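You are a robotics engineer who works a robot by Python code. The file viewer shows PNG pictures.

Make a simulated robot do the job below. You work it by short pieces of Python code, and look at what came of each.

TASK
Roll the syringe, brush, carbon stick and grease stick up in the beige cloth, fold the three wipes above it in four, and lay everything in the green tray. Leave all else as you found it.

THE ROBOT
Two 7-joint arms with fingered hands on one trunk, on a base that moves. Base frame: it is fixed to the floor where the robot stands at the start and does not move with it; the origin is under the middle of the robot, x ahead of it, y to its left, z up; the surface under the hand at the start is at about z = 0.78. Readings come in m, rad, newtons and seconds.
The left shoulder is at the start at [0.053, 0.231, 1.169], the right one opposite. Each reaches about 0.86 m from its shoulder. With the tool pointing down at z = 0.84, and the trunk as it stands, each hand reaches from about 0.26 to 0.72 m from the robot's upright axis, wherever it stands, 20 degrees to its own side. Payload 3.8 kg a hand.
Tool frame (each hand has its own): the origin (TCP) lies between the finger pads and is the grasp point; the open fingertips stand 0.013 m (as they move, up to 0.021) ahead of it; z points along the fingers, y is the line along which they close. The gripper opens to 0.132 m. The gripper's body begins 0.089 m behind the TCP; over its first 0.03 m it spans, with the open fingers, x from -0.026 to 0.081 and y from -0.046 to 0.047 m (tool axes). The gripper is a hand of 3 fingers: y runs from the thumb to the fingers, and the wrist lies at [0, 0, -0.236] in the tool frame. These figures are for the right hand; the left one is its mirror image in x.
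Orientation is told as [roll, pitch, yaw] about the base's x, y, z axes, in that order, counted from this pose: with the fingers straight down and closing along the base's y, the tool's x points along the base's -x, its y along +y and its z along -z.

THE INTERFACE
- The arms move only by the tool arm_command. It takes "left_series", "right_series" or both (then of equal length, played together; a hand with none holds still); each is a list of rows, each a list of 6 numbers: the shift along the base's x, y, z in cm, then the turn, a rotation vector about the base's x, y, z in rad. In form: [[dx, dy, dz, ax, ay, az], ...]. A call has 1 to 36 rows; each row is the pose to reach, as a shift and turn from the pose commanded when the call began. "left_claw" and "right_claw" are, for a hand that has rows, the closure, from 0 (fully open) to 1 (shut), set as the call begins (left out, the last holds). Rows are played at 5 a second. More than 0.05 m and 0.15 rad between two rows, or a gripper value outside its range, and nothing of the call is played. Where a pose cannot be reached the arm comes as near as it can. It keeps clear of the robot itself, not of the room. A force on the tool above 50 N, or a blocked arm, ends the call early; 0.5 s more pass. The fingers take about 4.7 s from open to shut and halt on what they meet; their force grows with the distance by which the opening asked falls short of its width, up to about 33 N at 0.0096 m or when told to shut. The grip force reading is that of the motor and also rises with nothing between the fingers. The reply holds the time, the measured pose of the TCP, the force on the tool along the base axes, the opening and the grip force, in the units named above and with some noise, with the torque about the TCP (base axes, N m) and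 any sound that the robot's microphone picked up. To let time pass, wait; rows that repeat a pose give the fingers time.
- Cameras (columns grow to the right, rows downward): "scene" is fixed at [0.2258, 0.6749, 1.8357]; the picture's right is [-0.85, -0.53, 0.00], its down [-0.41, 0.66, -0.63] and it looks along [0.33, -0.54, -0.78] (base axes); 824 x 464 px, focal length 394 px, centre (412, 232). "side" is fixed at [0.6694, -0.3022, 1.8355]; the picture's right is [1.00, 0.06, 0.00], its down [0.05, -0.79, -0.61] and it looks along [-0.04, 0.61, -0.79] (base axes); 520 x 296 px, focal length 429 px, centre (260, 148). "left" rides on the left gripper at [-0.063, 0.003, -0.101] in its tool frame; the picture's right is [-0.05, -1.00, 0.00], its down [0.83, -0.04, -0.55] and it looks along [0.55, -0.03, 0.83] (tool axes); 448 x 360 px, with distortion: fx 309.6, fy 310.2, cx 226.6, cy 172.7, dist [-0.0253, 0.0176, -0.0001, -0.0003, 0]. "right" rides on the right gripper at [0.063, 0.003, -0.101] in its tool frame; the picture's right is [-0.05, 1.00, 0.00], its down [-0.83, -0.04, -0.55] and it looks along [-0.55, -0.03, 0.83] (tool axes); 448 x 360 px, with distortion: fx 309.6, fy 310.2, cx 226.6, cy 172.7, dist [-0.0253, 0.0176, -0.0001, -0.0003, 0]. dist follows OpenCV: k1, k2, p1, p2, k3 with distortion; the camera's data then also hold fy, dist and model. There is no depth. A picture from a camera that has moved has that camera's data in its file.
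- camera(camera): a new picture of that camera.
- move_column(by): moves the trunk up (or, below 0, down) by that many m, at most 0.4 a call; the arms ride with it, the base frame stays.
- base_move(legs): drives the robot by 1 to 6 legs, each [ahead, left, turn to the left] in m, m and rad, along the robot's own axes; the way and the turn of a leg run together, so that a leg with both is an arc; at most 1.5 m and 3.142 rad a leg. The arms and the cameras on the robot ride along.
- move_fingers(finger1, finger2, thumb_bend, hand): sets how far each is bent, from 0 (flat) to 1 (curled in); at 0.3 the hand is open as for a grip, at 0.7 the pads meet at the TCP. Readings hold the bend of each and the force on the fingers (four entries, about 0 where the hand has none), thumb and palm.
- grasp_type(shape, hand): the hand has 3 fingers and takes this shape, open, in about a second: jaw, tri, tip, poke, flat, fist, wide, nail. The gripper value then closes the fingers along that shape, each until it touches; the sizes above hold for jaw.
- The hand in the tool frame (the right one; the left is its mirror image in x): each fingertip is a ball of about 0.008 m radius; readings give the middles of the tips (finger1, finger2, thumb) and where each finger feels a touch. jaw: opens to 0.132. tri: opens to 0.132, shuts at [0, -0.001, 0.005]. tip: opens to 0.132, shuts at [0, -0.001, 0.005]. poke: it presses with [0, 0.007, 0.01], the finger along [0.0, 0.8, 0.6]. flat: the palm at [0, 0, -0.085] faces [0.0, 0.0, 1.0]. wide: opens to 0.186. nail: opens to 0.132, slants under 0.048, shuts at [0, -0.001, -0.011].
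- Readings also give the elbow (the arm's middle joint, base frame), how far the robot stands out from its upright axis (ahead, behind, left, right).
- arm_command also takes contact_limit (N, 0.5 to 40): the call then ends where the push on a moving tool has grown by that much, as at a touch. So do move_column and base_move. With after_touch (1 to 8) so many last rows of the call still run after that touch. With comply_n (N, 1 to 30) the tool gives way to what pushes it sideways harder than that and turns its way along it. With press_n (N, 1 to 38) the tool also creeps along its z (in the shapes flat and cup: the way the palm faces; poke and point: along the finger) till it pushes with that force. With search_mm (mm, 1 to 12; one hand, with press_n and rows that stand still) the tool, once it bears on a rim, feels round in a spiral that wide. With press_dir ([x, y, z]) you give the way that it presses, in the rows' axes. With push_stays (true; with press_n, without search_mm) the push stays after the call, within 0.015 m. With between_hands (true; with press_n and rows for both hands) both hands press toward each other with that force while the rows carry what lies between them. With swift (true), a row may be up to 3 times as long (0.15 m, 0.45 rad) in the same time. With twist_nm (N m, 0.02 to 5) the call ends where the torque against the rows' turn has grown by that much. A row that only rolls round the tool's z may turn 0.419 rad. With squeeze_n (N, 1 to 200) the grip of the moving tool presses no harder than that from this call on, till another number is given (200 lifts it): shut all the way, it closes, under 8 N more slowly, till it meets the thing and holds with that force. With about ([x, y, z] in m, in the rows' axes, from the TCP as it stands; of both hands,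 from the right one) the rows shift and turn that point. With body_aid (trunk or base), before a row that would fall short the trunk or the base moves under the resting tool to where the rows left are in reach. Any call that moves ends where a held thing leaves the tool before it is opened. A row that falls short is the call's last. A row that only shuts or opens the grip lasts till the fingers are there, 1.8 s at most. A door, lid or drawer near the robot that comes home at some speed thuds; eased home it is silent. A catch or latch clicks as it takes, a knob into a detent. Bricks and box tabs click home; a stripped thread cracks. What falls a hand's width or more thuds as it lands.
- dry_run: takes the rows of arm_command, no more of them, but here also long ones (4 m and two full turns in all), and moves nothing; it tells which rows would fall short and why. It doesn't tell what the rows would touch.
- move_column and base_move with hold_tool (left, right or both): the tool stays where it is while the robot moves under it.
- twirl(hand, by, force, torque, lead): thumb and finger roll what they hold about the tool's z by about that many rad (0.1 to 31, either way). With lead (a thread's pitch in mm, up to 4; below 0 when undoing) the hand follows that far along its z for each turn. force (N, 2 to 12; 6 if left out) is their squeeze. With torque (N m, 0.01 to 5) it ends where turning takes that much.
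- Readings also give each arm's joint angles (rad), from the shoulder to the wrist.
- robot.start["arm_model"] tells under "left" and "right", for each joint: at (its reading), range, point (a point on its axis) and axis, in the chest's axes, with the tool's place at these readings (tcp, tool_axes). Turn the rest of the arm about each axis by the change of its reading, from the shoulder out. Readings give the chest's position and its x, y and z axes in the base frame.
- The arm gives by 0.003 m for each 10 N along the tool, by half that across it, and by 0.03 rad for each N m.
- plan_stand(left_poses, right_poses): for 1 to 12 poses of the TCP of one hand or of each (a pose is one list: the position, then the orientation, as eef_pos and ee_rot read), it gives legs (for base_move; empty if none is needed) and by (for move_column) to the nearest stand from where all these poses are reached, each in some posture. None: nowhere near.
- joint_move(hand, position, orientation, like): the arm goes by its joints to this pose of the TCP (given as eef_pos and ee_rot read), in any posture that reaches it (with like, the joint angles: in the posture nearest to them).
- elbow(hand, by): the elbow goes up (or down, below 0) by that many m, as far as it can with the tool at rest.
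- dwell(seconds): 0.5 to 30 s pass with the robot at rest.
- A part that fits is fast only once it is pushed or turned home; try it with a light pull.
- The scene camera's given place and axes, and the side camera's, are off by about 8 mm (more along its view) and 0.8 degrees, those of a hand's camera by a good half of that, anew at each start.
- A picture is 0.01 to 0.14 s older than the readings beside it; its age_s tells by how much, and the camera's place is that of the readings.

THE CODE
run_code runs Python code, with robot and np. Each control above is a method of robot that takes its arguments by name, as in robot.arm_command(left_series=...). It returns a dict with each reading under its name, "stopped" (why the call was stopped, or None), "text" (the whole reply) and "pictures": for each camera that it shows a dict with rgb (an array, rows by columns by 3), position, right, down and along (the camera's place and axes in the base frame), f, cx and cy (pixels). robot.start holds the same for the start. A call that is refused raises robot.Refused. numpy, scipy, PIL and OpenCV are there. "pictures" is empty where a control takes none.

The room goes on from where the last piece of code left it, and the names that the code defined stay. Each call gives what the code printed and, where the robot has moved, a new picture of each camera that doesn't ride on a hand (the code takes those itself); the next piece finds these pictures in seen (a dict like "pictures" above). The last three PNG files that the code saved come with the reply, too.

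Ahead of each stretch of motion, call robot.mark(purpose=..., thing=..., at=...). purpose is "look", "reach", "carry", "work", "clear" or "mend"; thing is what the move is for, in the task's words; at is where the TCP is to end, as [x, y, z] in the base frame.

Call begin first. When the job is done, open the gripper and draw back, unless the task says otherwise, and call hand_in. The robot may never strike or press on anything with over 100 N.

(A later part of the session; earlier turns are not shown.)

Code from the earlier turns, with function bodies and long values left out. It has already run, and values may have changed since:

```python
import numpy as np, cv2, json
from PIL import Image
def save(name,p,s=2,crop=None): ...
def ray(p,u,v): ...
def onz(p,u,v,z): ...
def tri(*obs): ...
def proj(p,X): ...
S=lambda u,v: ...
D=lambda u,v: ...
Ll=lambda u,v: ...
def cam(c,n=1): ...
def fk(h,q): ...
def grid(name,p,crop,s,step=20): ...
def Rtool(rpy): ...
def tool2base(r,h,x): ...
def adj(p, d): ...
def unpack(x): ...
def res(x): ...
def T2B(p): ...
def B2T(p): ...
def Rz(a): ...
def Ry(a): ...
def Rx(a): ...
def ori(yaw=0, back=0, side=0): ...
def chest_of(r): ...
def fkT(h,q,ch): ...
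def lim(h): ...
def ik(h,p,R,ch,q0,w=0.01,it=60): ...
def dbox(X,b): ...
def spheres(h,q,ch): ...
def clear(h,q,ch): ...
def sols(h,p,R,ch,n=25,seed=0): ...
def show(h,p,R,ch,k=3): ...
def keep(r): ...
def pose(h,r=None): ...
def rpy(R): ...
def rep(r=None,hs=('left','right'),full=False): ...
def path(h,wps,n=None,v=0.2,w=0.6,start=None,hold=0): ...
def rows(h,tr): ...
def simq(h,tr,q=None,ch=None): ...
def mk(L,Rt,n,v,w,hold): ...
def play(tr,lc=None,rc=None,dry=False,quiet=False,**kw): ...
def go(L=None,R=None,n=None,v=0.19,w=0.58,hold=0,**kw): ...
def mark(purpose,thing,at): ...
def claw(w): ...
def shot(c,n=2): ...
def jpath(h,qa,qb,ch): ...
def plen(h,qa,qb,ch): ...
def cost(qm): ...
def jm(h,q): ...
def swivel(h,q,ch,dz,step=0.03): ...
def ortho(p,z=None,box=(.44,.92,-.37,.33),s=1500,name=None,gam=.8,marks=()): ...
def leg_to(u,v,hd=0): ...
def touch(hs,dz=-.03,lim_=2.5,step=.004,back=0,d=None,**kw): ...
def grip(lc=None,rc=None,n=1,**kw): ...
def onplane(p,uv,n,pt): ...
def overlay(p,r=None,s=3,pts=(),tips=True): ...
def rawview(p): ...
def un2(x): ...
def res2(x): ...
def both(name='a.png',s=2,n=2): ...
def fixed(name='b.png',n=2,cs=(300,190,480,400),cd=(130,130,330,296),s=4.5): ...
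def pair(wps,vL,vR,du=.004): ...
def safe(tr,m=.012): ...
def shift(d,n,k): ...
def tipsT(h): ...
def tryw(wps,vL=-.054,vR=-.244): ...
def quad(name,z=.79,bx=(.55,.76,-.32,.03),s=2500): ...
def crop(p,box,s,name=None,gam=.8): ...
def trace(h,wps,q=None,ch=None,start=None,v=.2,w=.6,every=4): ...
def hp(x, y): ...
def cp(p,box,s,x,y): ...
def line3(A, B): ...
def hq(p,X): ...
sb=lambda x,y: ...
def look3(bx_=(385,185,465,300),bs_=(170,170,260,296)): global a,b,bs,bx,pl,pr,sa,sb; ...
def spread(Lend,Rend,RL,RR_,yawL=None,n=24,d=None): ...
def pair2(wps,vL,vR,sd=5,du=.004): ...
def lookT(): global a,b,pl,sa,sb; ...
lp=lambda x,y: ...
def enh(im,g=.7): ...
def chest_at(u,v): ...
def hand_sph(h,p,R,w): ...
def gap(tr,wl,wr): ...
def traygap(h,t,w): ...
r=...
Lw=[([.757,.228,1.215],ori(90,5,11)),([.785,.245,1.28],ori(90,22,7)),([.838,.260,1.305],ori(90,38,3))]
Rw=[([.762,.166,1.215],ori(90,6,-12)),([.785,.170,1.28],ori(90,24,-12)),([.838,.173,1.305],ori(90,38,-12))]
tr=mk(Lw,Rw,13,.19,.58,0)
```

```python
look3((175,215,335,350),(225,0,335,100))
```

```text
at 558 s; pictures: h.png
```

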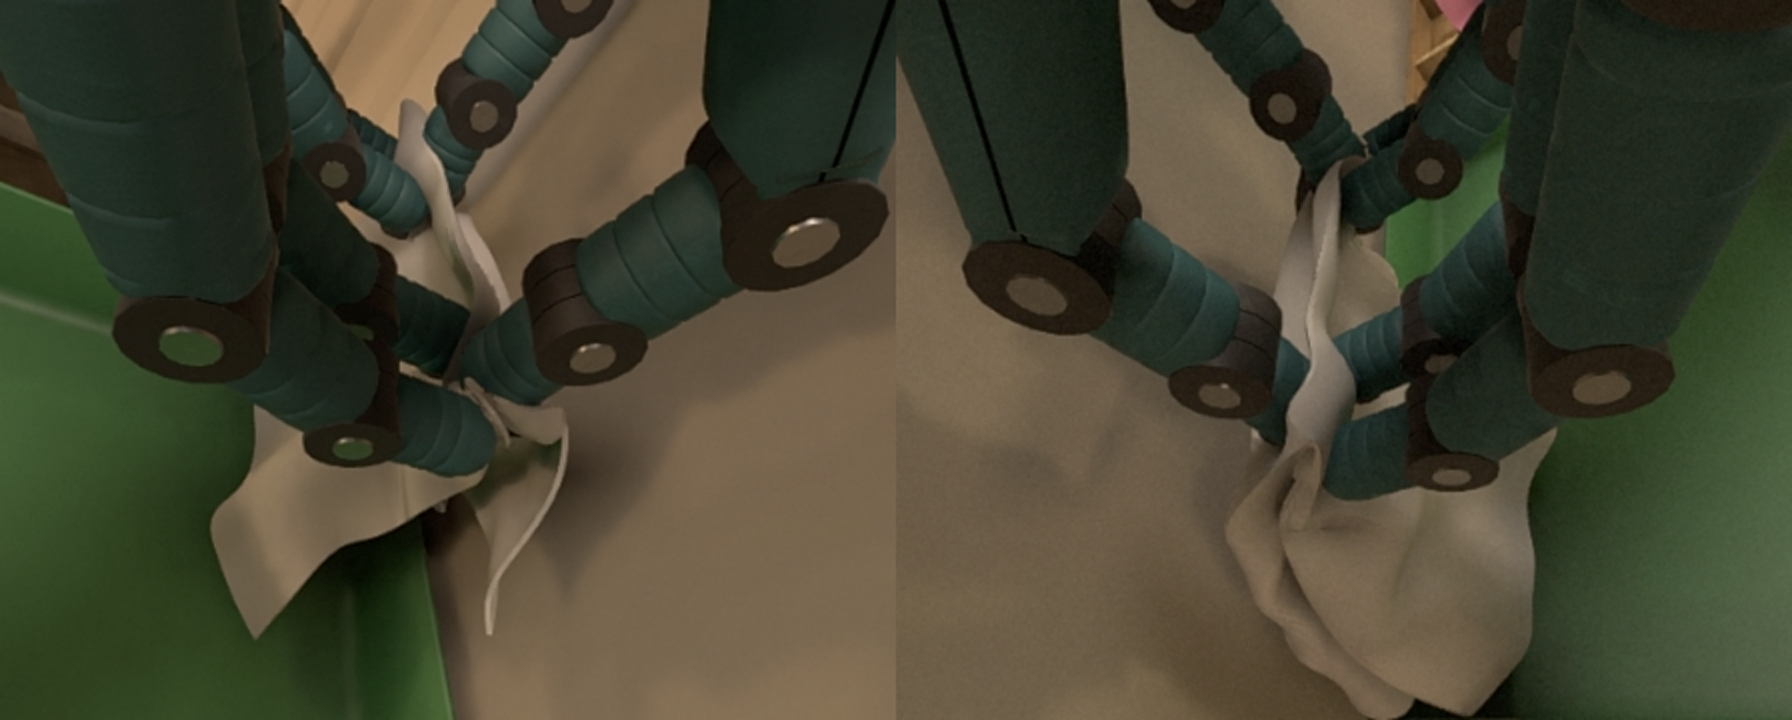

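```python
a=shot('scene',10);b=shot('side',10)
A=enh(crop(a,(170,240,270,340),8));B=enh(crop(b,(255,0,325,70),800/70))
Image.fromarray(np.hstack([A[:799],B[:799]])).save('c.png')
print('near half R corner',tri(hp(256,637),(b,296,51)))
print('far half R corner', [np.round(onz(*hp(490,633),z),3) for z in(1.2,1.22,1.24,1.26)])
```

```text
near half R corner (array([0.8508, 0.1739, 1.1801]), [0.000433791325734247, 0.00043379132573428475])
far half R corner [array([0.929, 0.173, 1.2  ]), array([0.91 , 0.163, 1.22 ]), array([0.89 , 0.154, 1.24 ]), array([0.87 , 0.144, 1.26 ])]
at 558 s; pictures: c.png
```

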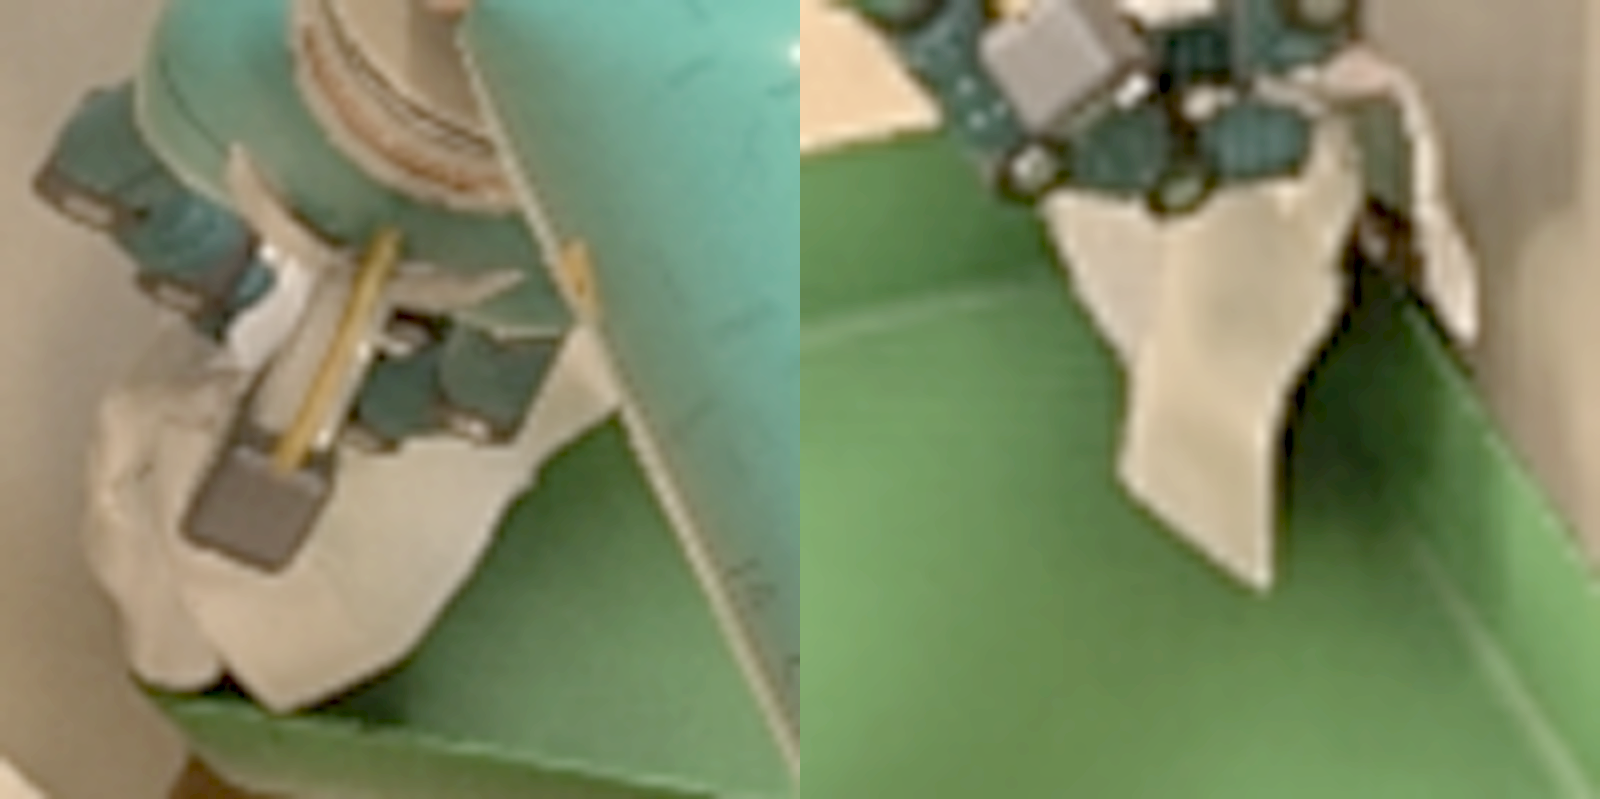

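```python
sc_=lambda x,y: cp(a,(170,240,270,340),8,x,y);sd_=lambda x,y: cp(b,(255,0,325,70),800/70,x-800,y)
print('near L corner',tri(hp(1470,712),sc_(285,710)))
print('near L bend',tri(hp(1531,635),sc_(410,650)))
print('lobe tip',tri(hp(1556,428),sc_(620,410)),tri(hp(1556,428),hp(256,410)),tri(hp(211,525),sd_(1118,475)))
print('far R corner',tri(hp(490,633),sd_(1472,340)))
print('far L corner',tri(hp(1385,716),sc_(190,688)))
print('inner far R',tri(hp(441,510),sd_(1378,240)))
```

```text
near L corner (array([0.8672, 0.297 , 1.1912]), [0.0005960198190496421, 0.0005960198190497555])
near L bend (array([0.8498, 0.2756, 1.1846]), [0.0008499328461000651, 0.0008499328460999645])
lobe tip (array([0.8307, 0.209 , 1.1875]), [0.002740141305067778, 0.0027401413050677113]) (array([0.8262, 0.2257, 1.2209]), [0.004492298933091784, 0.0044922989330920555]) (array([0.8291, 0.2019, 1.1927]), [0.000476967516676359, 0.0004769675166764918])
far R corner (array([0.8768, 0.1474, 1.2528]), [0.00025509971017153015, 0.0002550997101711862])
far L corner (array([0.8813, 0.3016, 1.2101]), [0.0035912203842304977, 0.0035912203842308867])
inner far R (array([0.8718, 0.1818, 1.2519]), [0.0009500677130965858, 0.0009500677130965776])
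at 558 s; pictures: none, as the robot has not moved
```

```python
def pr2(wps,vL,vR,sL=3,sR=-12):
    return [([u,vL,z],ori(90,bk,sL)) for u,z,bk in wps],[([u,vR,z],ori(90,bk,sR)) for u,z,bk in wps]
Lw,Rw=pr2([(.843,1.284,38),(.832,1.262,37),(.80,1.224,33),(.766,1.191,26)],.247,.167,4,-11)
tr=mk(Lw,Rw,12,.19,.58,0);print(gap(tr,0,0),traygap('left',tr['left'],0),traygap('right',tr['right'],0))
if safe(tr,.005):
    mark('carry','white wipe',[.766,.207,1.191]);play(tr)
    pl,pr=both('h.png',n=3)
```

```text
(np.float64(0.012), 2) 0.014 0.012
  sim left 12 (array([ 2.18,  1.04, -1.17,  1.52,  1.61, -1.64, -2.13]), array([0.51, 0.49, 1.29]), (0.025, 'tray'), np.float64(0.0002))
  sim right 12 (array([ 2.27,  0.61, -1.17,  1.23,  1.56, -1.56, -1.94]), array([ 0.54, -0.13,  1.29]), (0.023, 'tray'), np.float64(0.0))
t 561.2 stopped None 
  left [0.7668 0.2482 1.1913] z [ 0.45 -0.06 -0.89] y [-0.89 -0.03 -0.45] F [-0.4 -4.4  0.6] w 0.0 gf 20.3 ff [0.0, 0.0, 0.0, 0.0, 0.0, 0.0] 
     q [ 2.18  1.04 -1.18  1.53  1.6  -1.63 -2.13] elb [0.5  0.49 1.29] (0.024, 'tray')
  right [0.7665 0.1664 1.191 ] z [ 0.44  0.17 -0.88] y [-0.9   0.08 -0.43] F [ 1.  5. -2.] w 0.0006 gf 20.0 ff [0.1, 0.0, 0.1, 0.1, 0.0, 0.1] 
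     q [ 2.28  0.62 -1.22  1.24  1.59 -1.53 -1.94] elb [ 0.54 -0.13  1.3 ] (0.023, 'tray')
  >> left joints allow a turn about the tool's z of: [0.873, -5.061] | right joints allow a turn about the tool's z of: [4.887, -1.047]
at 561 s; pictures: scene, side, h.png
```

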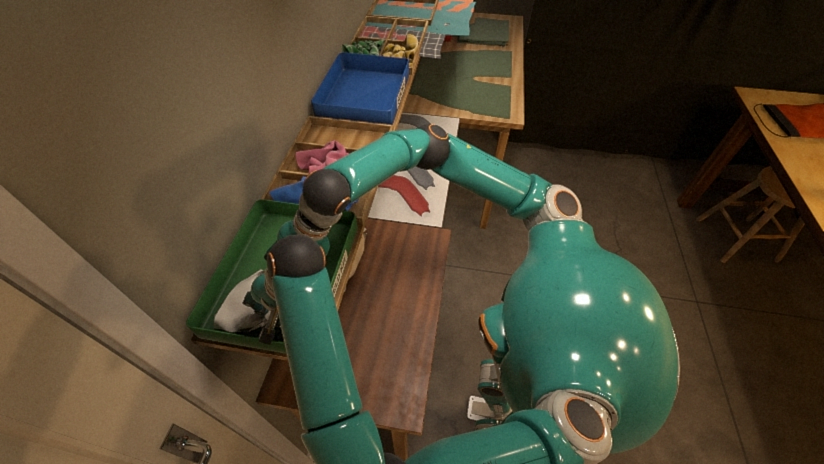

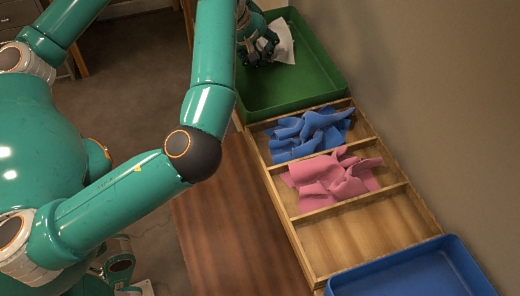

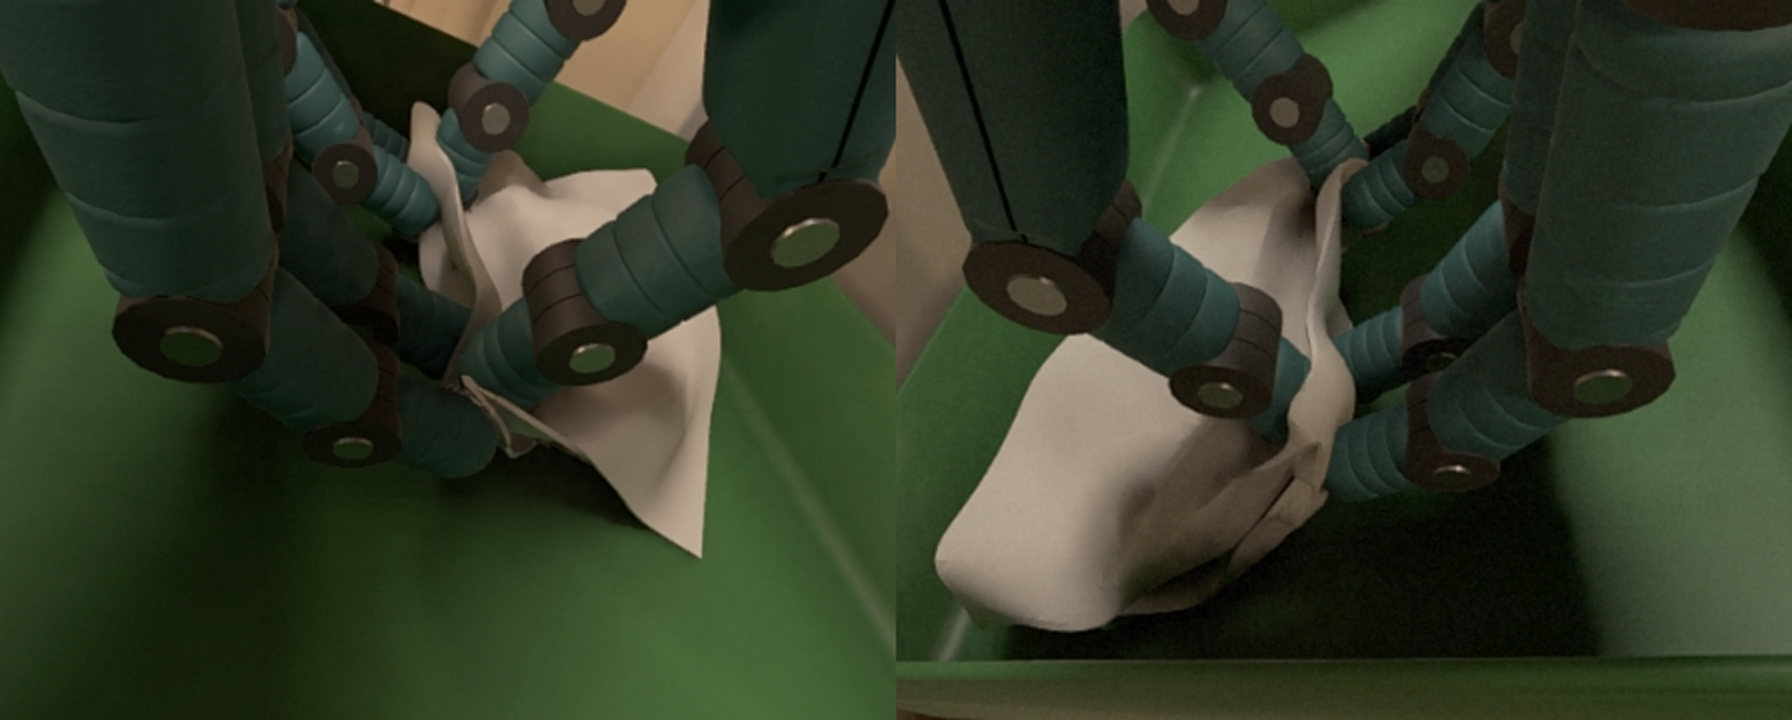

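```python
a=shot('scene',10);b=shot('side',10)
A=enh(crop(a,(195,255,285,345),9));B=enh(crop(b,(235,5,315,85),810/80))
Image.fromarray(np.hstack([A[:809],B[:809]])).save('c.png')
Image.fromarray(np.hstack([enh(crop(pr,(60,50,240,300),4),.6)[::-1,::-1],enh(crop(pl,(215,20,445,270),4),.6)[::-1,::-1]])).save('d.png')
```

```text
at 561 s; pictures: c.png, d.png
```

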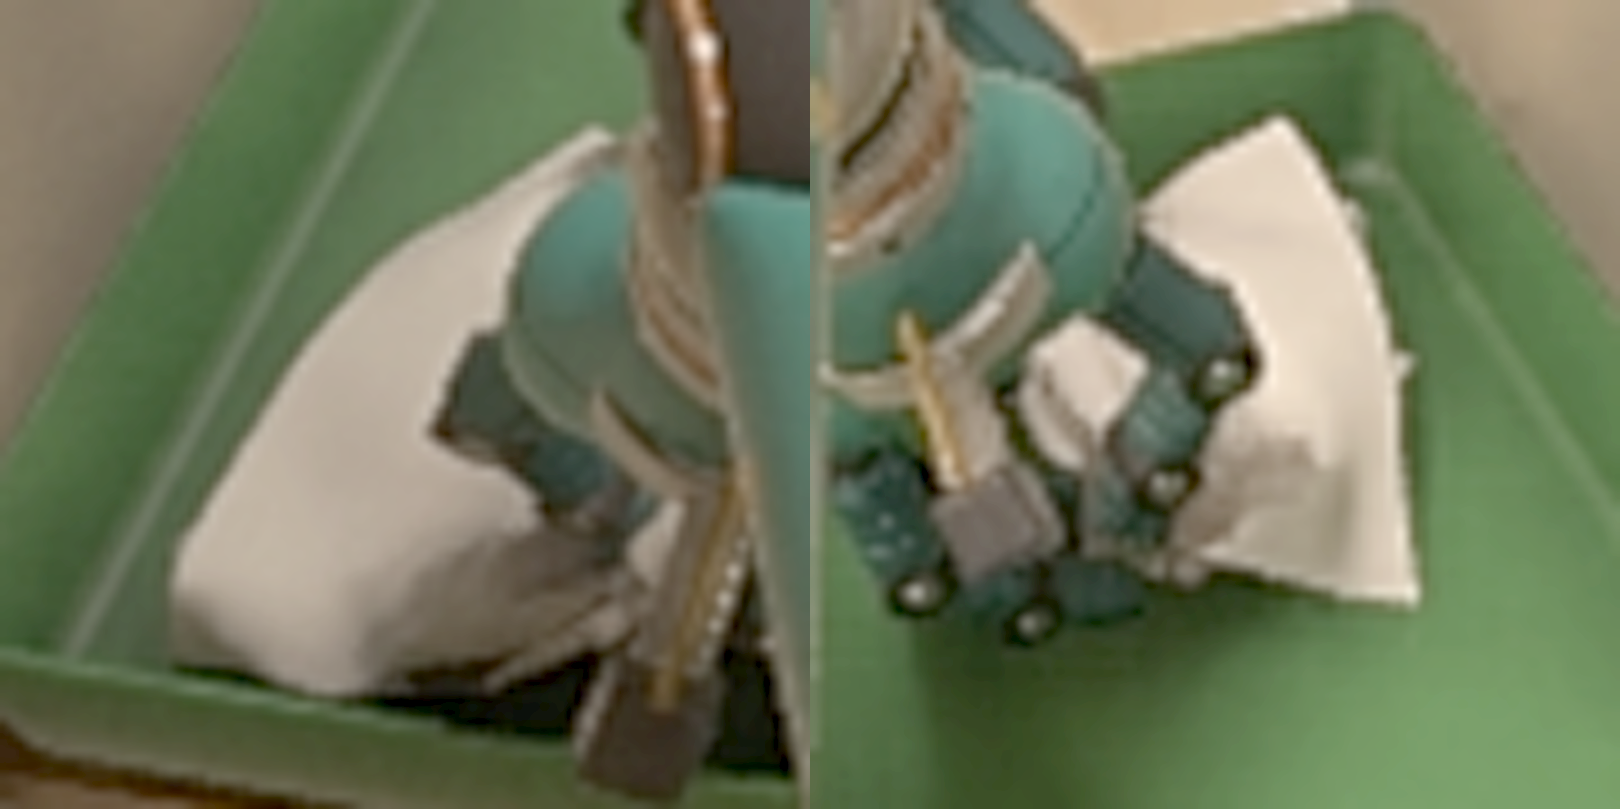

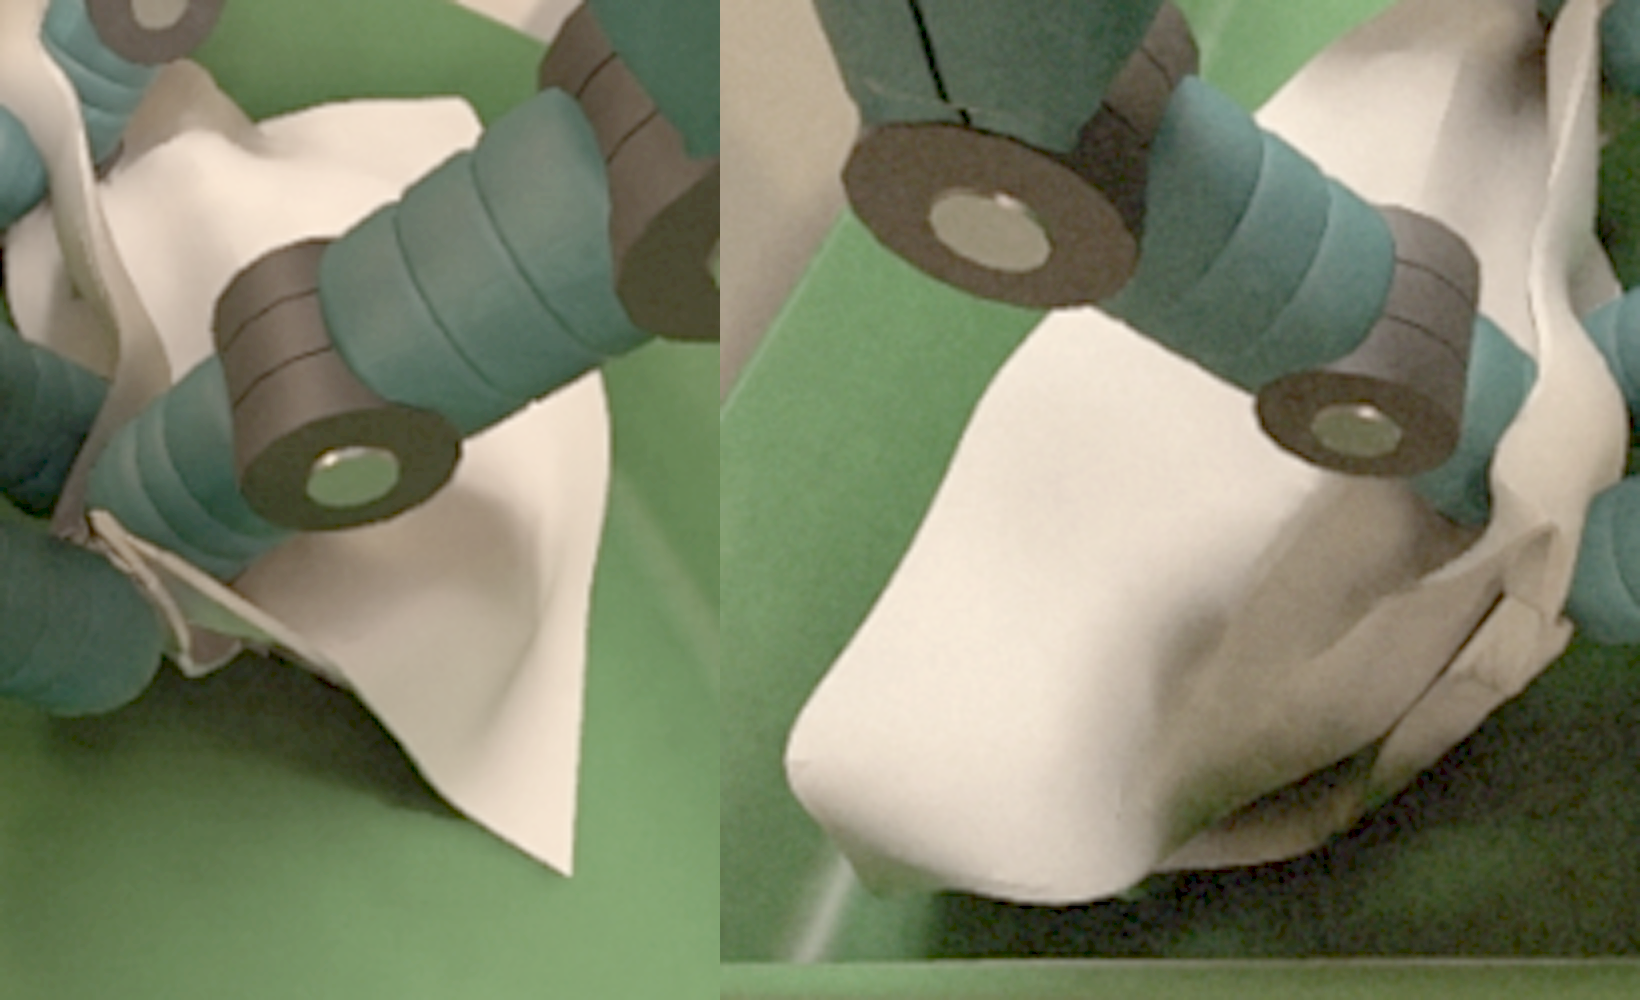

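```python
Lw,Rw=pr2([(.748,1.194,14),(.727,1.195,3)],.244,.167,5,-11)
tr=mk(Lw,Rw,7,.19,.58,0);print(gap(tr,0,0),traygap('left',tr['left'],0),traygap('right',tr['right'],0))
if safe(tr,.005) and min(traygap('left',tr['left'],0),traygap('right',tr['right'],0))>.002:
    mark('mend','white wipe',[.727,.206,1.195]);play(tr)
    pl,pr=both('h.png',n=3)
    a=shot('scene',10);b=shot('side',10)
    A=enh(crop(a,(195,255,285,345),9));B=enh(crop(b,(225,5,305,85),810/80))
    Image.fromarray(np.hstack([A[:809],B[:809]])).save('c.png')
```

```text
(np.float64(0.016), 1) 0.003 0.002
  sim left 7 (array([ 2.21,  0.9 , -1.17,  1.18,  1.88, -1.91, -2.26]), array([0.52, 0.45, 1.3 ]), (0.03, 'tray'), np.float64(0.0001))
  sim right 7 (array([ 2.31,  0.48, -1.15,  0.84,  1.86, -1.8 , -2.16]), array([ 0.54, -0.08,  1.3 ]), (0.028, 'tray'), np.float64(0.0001))
at 561 s; pictures: none, as the robot has not moved
```

```python
Lw,Rw=pr2([(.748,1.197,13),(.728,1.202,3)],.244,.167,5,-11)
tr=mk(Lw,Rw,7,.19,.58,0);g_=min(traygap('left',tr['left'],0),traygap('right',tr['right'],0));print(gap(tr,0,0),g_)
if safe(tr,.005) and g_>.004:
    mark('mend','white wipe',[.728,.206,1.202]);play(tr)
    pl,pr=both('h.png',n=3)
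    a=shot('scene',10);b=shot('side',10)
    A=enh(crop(a,(195,255,285,345),9));B=enh(crop(b,(225,5,305,85),810/80))
    Image.fromarray(np.hstack([A[:809],B[:809]])).save('c.png')
```

```text
(np.float64(0.016), 1) 0.007
  sim left 7 (array([ 2.23,  0.89, -1.17,  1.15,  1.88, -1.92, -2.28]), array([0.52, 0.44, 1.3 ]), (0.031, 'tray'), np.float64(0.0001))
  sim right 7 (array([ 2.32,  0.46, -1.15,  0.8 ,  1.86, -1.82, -2.18]), array([ 0.53, -0.08,  1.3 ]), (0.029, 'tray'), np.float64(0.0001))
t 563.2 stopped None 
  left [0.7281 0.2451 1.1999] z [ 0.05 -0.09 -0.99] y [-1.   -0.   -0.05] F [-0.2 -2.   0.6] w 0.0 gf 8.8 ff [0.0, 0.0, 0.0, 0.1, 0.1, 0.0] 
     q [ 2.28  0.91 -1.25  1.16  1.93 -1.89 -2.29] elb [0.52 0.45 1.3 ] (0.045, 'tray')
  right [0.7291 0.1648 1.2008] z [ 0.05  0.19 -0.98] y [-1.    0.01 -0.05] F [ 0.9  0.9 -0.5] w 0.0006 gf 20.1 ff [0.1, 0.0, 0.0, 0.0, 0.0, 0.0] 
     q [ 2.33  0.47 -1.15  0.8   1.86 -1.82 -2.18] elb [ 0.53 -0.08  1.3 ] (0.044, 'tray')
  >> left joints allow a turn about the tool's z of: [0.698, -5.76] | right joints allow a turn about the tool's z of: [5.236, -0.698]
at 563 s; pictures: scene, side, h.png, c.png
```

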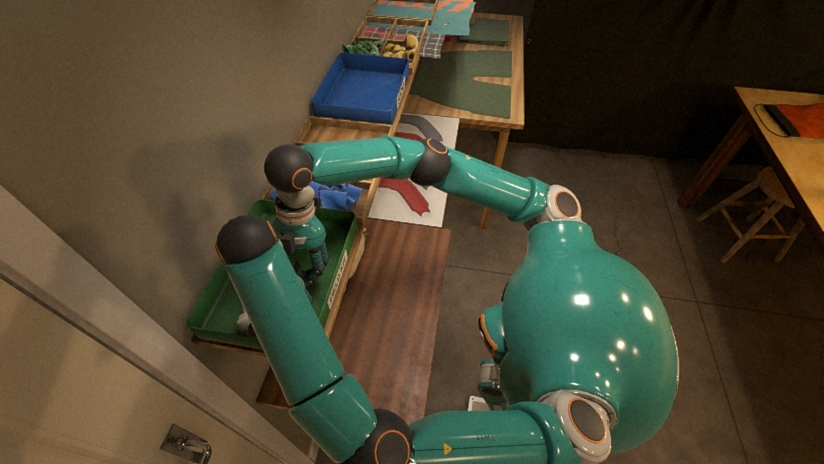

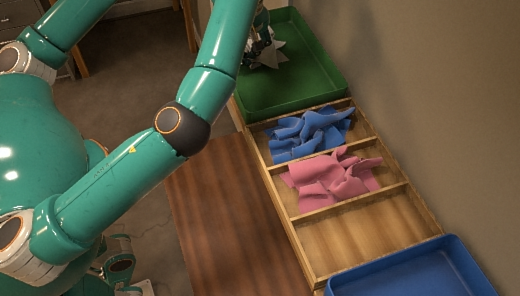

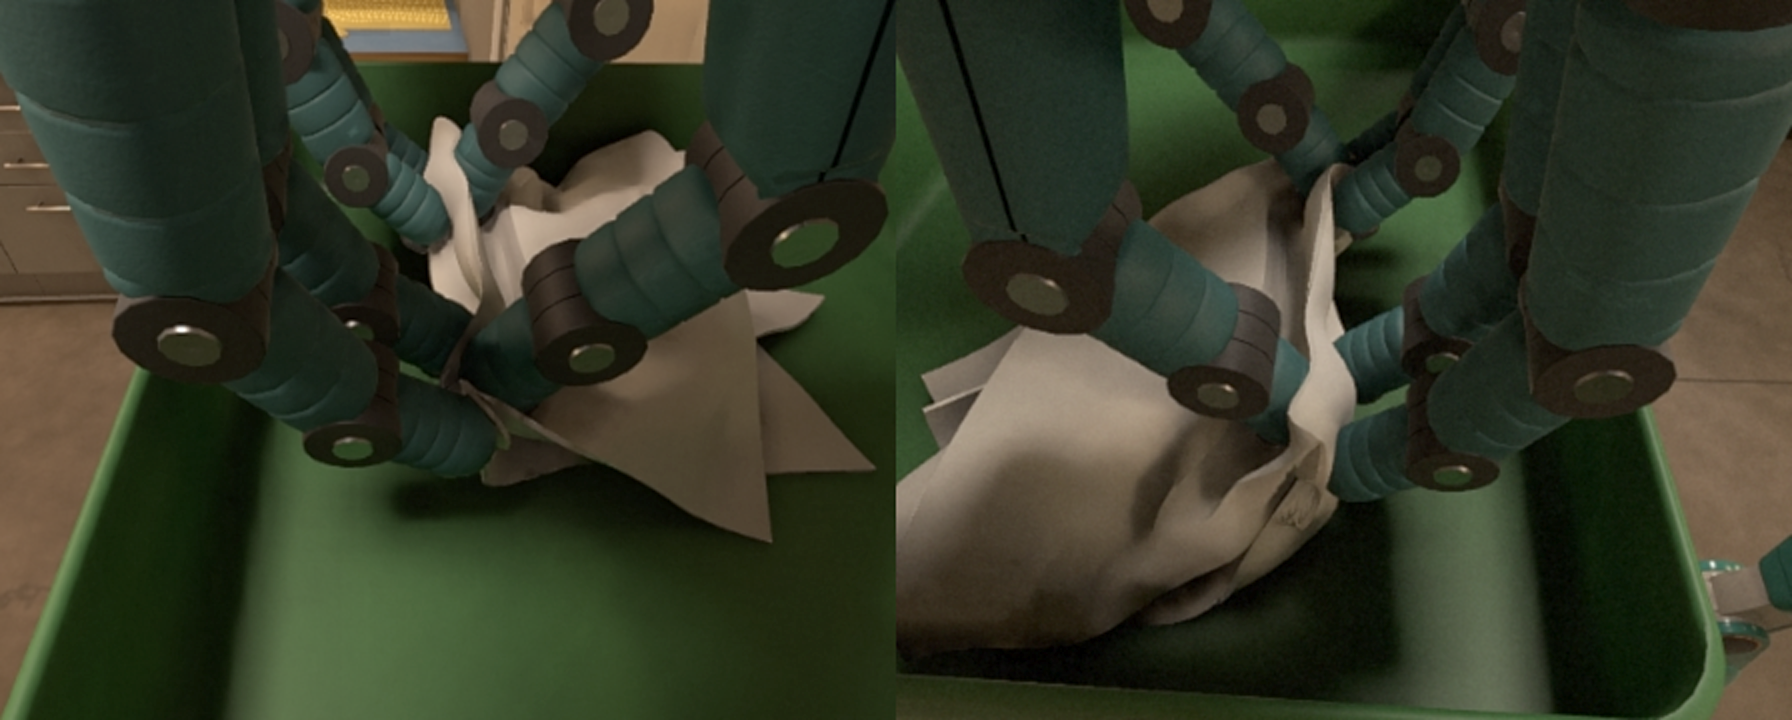

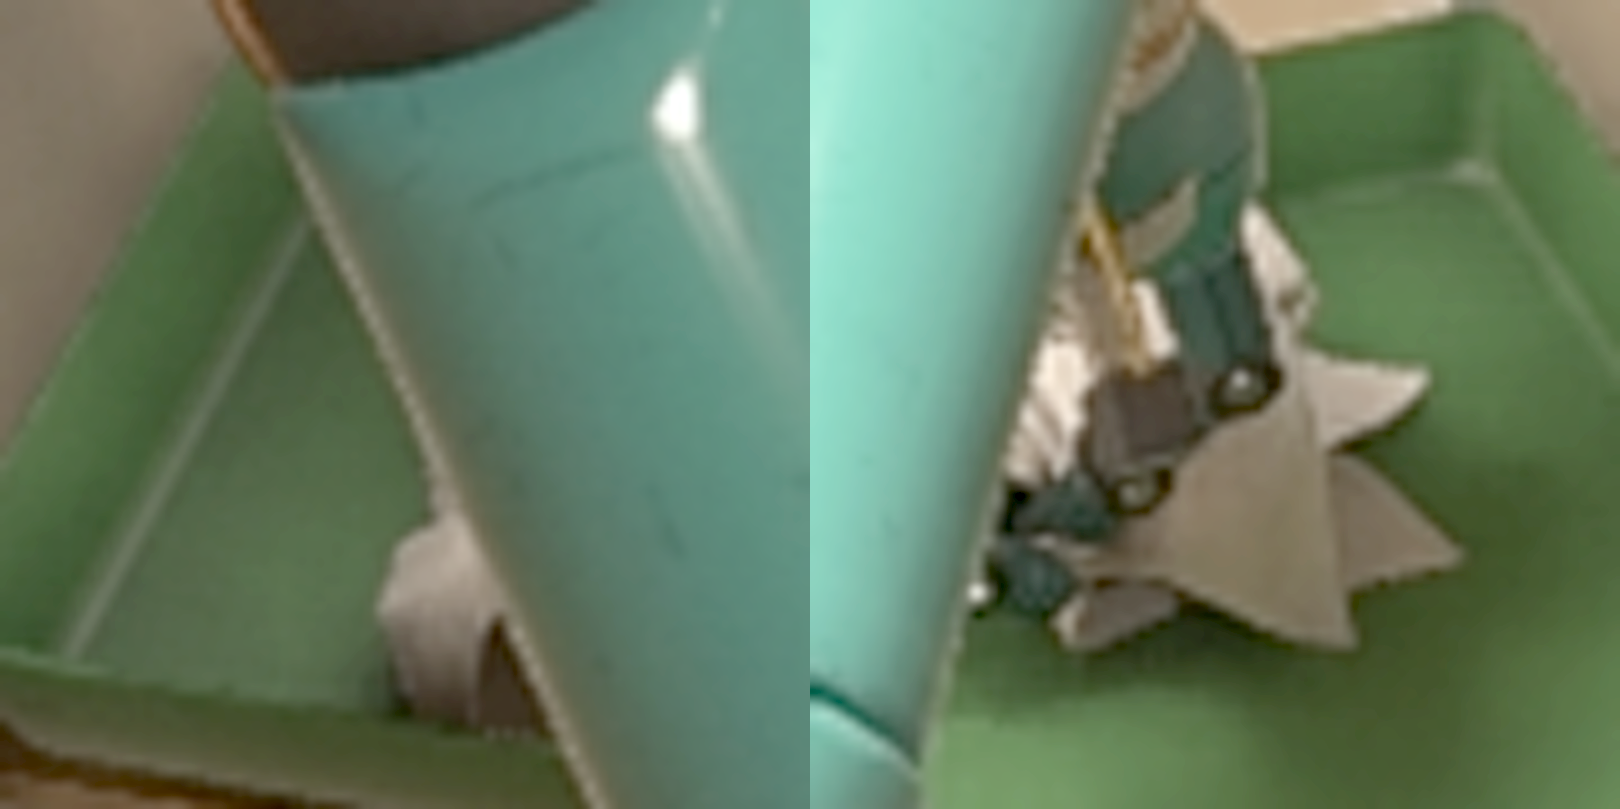

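```python
Lw=[([.738,.246,1.208],ori(90,3,5)),([.738,.25,1.25],ori(90,10,7))]
Rw=[([.739,.163,1.208],ori(90,3,-11)),([.742,.158,1.25],ori(90,10,-11))]
t1=mk(Lw,Rw,6,.19,.58,0)
print(gap(t1,.03,.03),traygap('left',t1['left'][2:],.03),traygap('right',t1['right'][2:],.03),traygap('left',t1['left'][:2],.012))
LW=[([.738,.247,1.208],ori(90,3,5)),([.735,.252,1.255],ori(90,12,8)),([.66,.27,1.28],ori(92,18,16)),([.585,.28,1.23],ori(95,14,28)),([.56,.28,1.10],ori(98,8,52)),([.56,.27,.975],ori(103,0,78))]
trace('left',LW,every=3)
RW=[([.739,.163,1.208],ori(90,3,-11)),([.748,.158,1.25],ori(90,10,-11)),([.785,.145,1.25],ori(90,14,-10))]
tl=path('left',LW,30);tr_=path('right',RW,11);tr_=tr_+[tr_[-1]]*19
tr=dict(left=tl,right=tr_);print([np.round(p,3) for p,R in tl[:6]]);print(gap(tr,.03,.03),traygap('left',tl[3:],.03),traygap('left',tl[:3],.016),traygap('right',tr_[2:],.03));play(tr,dry=True)
```

```text
(np.float64(0.022), 0) 0.016 0.017 0.008
   0 [0.735 0.246 1.204] [ 2.28  0.89 -1.26  1.11  1.92 -1.9  -2.32] elb [0.52 0.44 1.31] (0.048, 'tray') 0.0
   3 [0.719 0.257 1.267] [ 2.35  1.04 -1.19  1.26  1.91 -1.82 -2.23] elb [0.49 0.48 1.33] (0.107, 'tray') 0.0
   6 [0.608 0.278 1.256] [ 2.26  1.43 -1.03  1.81  2.15 -1.62 -1.91] elb [0.42 0.58 1.3 ] (0.116, 'tray') 0.0
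   9 [0.567 0.28  1.17 ] [ 1.94  1.77 -1.02  2.15  2.36 -1.17 -2.04] elb [0.34 0.64 1.25] (0.084, 'tray') 0.0
   12 [0.56  0.279 1.075] [ 1.62  1.91 -1.23  2.27  2.72 -0.77 -2.63] elb [0.3  0.66 1.24] (0.077, 'shelf') 0.0001
   15 [0.56  0.272 0.994] [ 0.6   1.59 -0.49  2.11  2.84 -0.8  -2.96] elb [0.32 0.67 1.13] (0.115, 'shelf') 0.0
   17 [0.56  0.27  0.975] [ 0.54  1.47 -0.46  2.06  2.8  -0.86 -2.98] elb [0.32 0.67 1.09] (0.133, 'shelf') 0.0002
left 18 worst (0.048, 'tray')
[array([0.73 , 0.246, 1.201]), array([0.737, 0.247, 1.206]), array([0.738, 0.248, 1.215]), array([0.737, 0.249, 1.231]), array([0.736, 0.251, 1.25 ]), array([0.731, 0.254, 1.261])]
(np.float64(0.022), 0) 0.021 0.005 0.017
left 30 rows; sim (array([ 0.54,  1.47, -0.46,  2.05,  2.8 , -0.86, -2.98]), array([0.32, 0.67, 1.09]), (0.046, 'tray'), np.float64(0.0006))
right 30 rows; sim (array([ 2.45,  0.37, -1.22,  0.44,  1.74, -1.78, -2.43]), array([ 0.51, -0.04,  1.33]), (0.045, 'tray'), np.float64(0.0002))
every row is in reach
left fingertips at the last pose, as now bent (base frame): [[0.404, 0.461, 0.964], [0.411, 0.459, 0.987], [0.419, 0.468, 0.973]]
right fingertips at the last pose, as now bent (base frame): [[0.668, 0.429, 1.244], [0.659, 0.451, 1.248], [0.673, 0.443, 1.252]]
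at 563 s; pictures: scene, side
```

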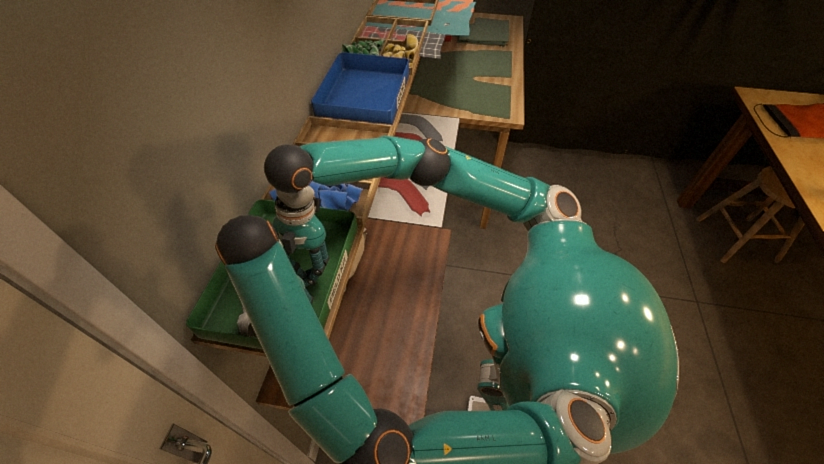

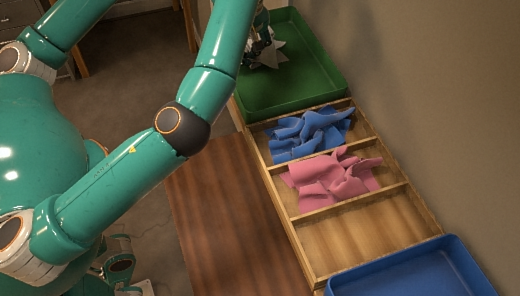

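```python
Lw=[([.737,.246,1.205],ori(90,3,5)),([.738,.247,1.213],ori(90,4,5)),([.735,.252,1.255],ori(90,12,8))]
Rw=[([.738,.164,1.205],ori(90,3,-11)),([.74,.163,1.213],ori(90,4,-11)),([.77,.148,1.255],ori(90,14,-10))]
tr=mk(Lw,Rw,8,.19,.58,0)
mark('mend','white wipe',[.79,.15,1.19]);play(tr,lc=claw(.03),rc=claw(.03))
pl,pr=both('h.png',n=3)
```

```text
t 565.5 stopped None 
  left [0.735  0.2522 1.2558] z [ 0.2  -0.13 -0.97] y [-0.98 -0.03 -0.2 ] F [-0.2  0.3  0.1] w 0.0316 gf 0.0 ff [0.0, 0.0, 0.1, 0.0, 0.0, 0.0] 
     q [ 2.37  0.96 -1.28  1.15  1.92 -1.83 -2.31] elb [0.5  0.46 1.33] (0.098, 'tray')
  right [0.7699 0.1484 1.2558] z [ 0.24  0.17 -0.96] y [-0.97  0.04 -0.23] F [ 0.7 -0.1 -1. ] w 0.0307 gf 0.1 ff [0.0, 0.0, 0.0, 0.1, 0.0, 0.1] 
     q [ 2.44  0.42 -1.18  0.57  1.74 -1.79 -2.35] elb [ 0.51 -0.05  1.33] (0.096, 'tray')
  >> left joints allow a turn about the tool's z of: [0.698, -5.76] | right joints allow a turn about the tool's z of: [5.411, -0.524]
at 565 s; pictures: scene, side, h.png
```

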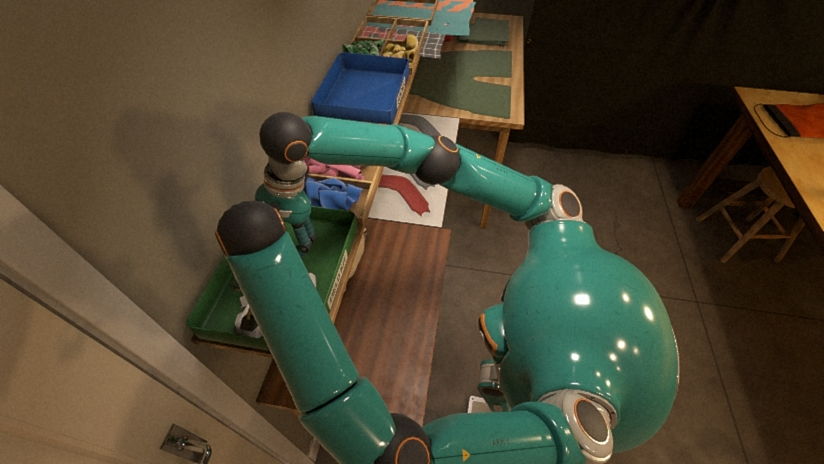

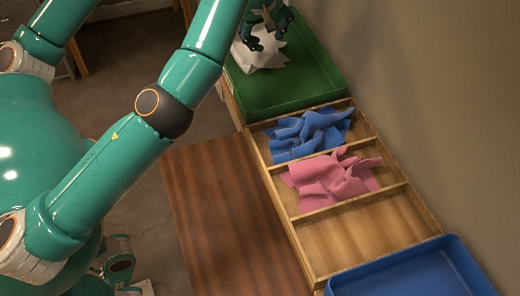

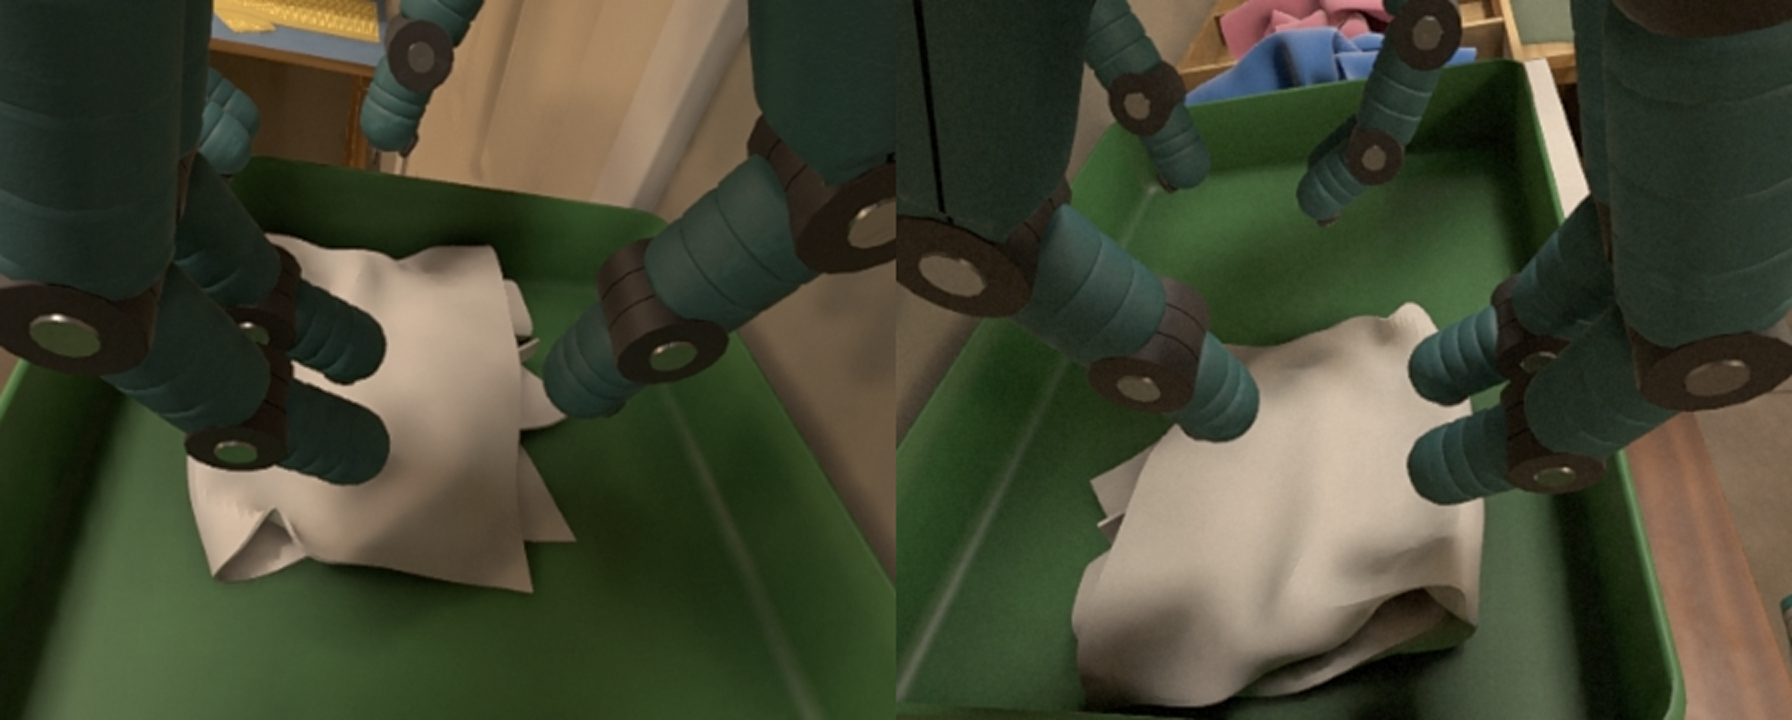

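```python
b=shot('side',10);B=enh(crop(b,(225,20,305,85),14));Image.fromarray(B).save('c.png');sd_=lambda x,y: cp(b,(225,20,305,85),14,x,y)
for z in(1.166,1.175,1.185,1.195):
    X=onz(*hp(532,592),z);print(z,np.round(X,4),(np.array(proj(b,X)).ravel()[:2]-[225,20])*14 if 'proj' in globals() else '')
print('low',onz(*hp(575,541),1.166))
print('top far L',tri(hp(492,247),hp(1073,612)),'crease R',tri(hp(216,579),hp(1412,304)))
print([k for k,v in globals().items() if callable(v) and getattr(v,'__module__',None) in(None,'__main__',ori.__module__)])
```

```text
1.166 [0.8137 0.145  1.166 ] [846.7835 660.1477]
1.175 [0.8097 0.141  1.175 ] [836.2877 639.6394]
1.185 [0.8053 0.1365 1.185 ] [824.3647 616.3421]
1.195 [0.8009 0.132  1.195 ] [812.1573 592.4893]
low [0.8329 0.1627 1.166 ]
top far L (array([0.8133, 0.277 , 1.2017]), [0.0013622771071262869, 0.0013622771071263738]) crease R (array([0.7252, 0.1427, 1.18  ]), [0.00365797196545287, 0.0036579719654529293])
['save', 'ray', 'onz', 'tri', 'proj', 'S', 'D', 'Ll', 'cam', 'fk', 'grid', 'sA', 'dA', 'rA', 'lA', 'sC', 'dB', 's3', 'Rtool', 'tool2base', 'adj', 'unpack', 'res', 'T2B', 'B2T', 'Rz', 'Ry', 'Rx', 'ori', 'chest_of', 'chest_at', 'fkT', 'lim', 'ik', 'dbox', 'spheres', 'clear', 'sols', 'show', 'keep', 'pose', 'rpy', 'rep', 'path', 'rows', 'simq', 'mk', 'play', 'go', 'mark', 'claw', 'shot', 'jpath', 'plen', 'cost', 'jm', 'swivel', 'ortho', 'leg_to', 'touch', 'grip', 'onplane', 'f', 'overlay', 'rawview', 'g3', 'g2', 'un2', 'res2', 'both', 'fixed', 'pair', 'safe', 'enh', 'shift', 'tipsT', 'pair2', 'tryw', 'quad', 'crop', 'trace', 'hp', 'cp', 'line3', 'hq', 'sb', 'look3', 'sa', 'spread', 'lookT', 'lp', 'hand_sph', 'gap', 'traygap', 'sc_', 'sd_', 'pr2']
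at 565 s; pictures: c.png
```

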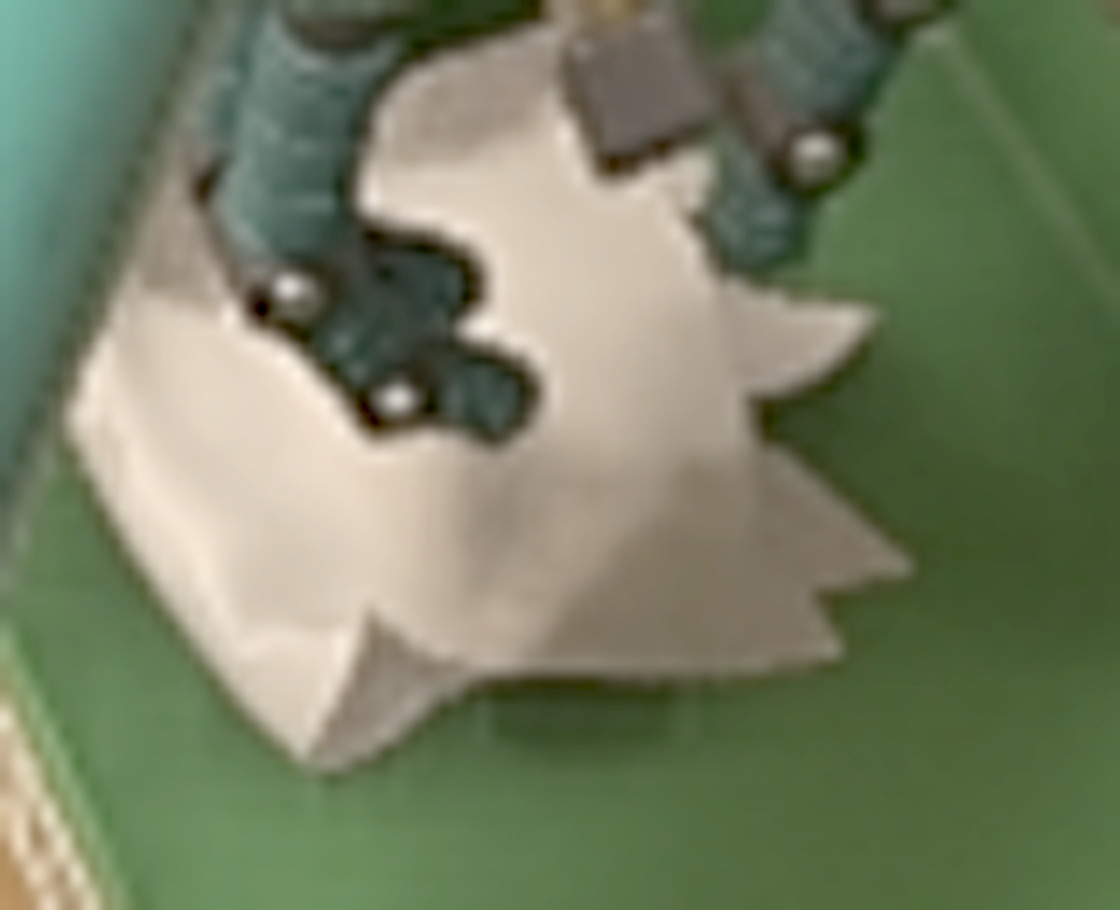

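```python
a=shot('scene',6);Image.fromarray(enh(crop(a,(360,340,560,464),7),.6)).save('c.png')
for z in(0.05,.12,.2): print(z,np.round(onz(a,468,398,z),3),np.round(onz(a,466,420,z),3))
for z in(.7,.6): print('leg',z,np.round(onz(a,407,440,z),3),np.round(onz(a,393,440,z),3))
ch=chest_at(.215,.15)
for h,P,R_ in[('right',[.7875,.156,1.18],ori(90,0,-4)),('right',[.865,.185,1.27],ori(90,38,-7)),('left',[.865,.265,1.27],ori(90,38,5))]:
    q,t=trace(h,[(P,R_)],ch=ch,every=0);print(np.round(q,2),ik(h,np.array(P),R_,ch,q)[1])
```

```text
0.05 [ 0.302 -0.017  0.05 ] [0.303 0.074 0.05 ]
0.12 [0.308 0.005 0.12 ] [0.309 0.092 0.12 ]
0.2 [0.316 0.03  0.2  ] [0.317 0.112 0.2  ]
leg 0.7 [0.508 0.315 0.7  ] [0.544 0.321 0.7  ]
leg 0.6 [0.512 0.296 0.6  ] [0.551 0.303 0.6  ]
right 4 worst (0.025, 'tray')
[ 2.32  0.4  -1.22  0.56  1.8  -1.93 -2.39] 5.3075344592542254e-05
right 6 worst (0.057, 'wall')
[ 2.41  0.52 -1.27  0.89  1.47 -1.5  -2.18] 4.845460775451791e-07
left 6 worst (0.057, 'wall')
[ 2.37  0.92 -1.34  1.22  1.56 -1.47 -2.26] 3.092334453562827e-07
at 565 s; pictures: c.png
```

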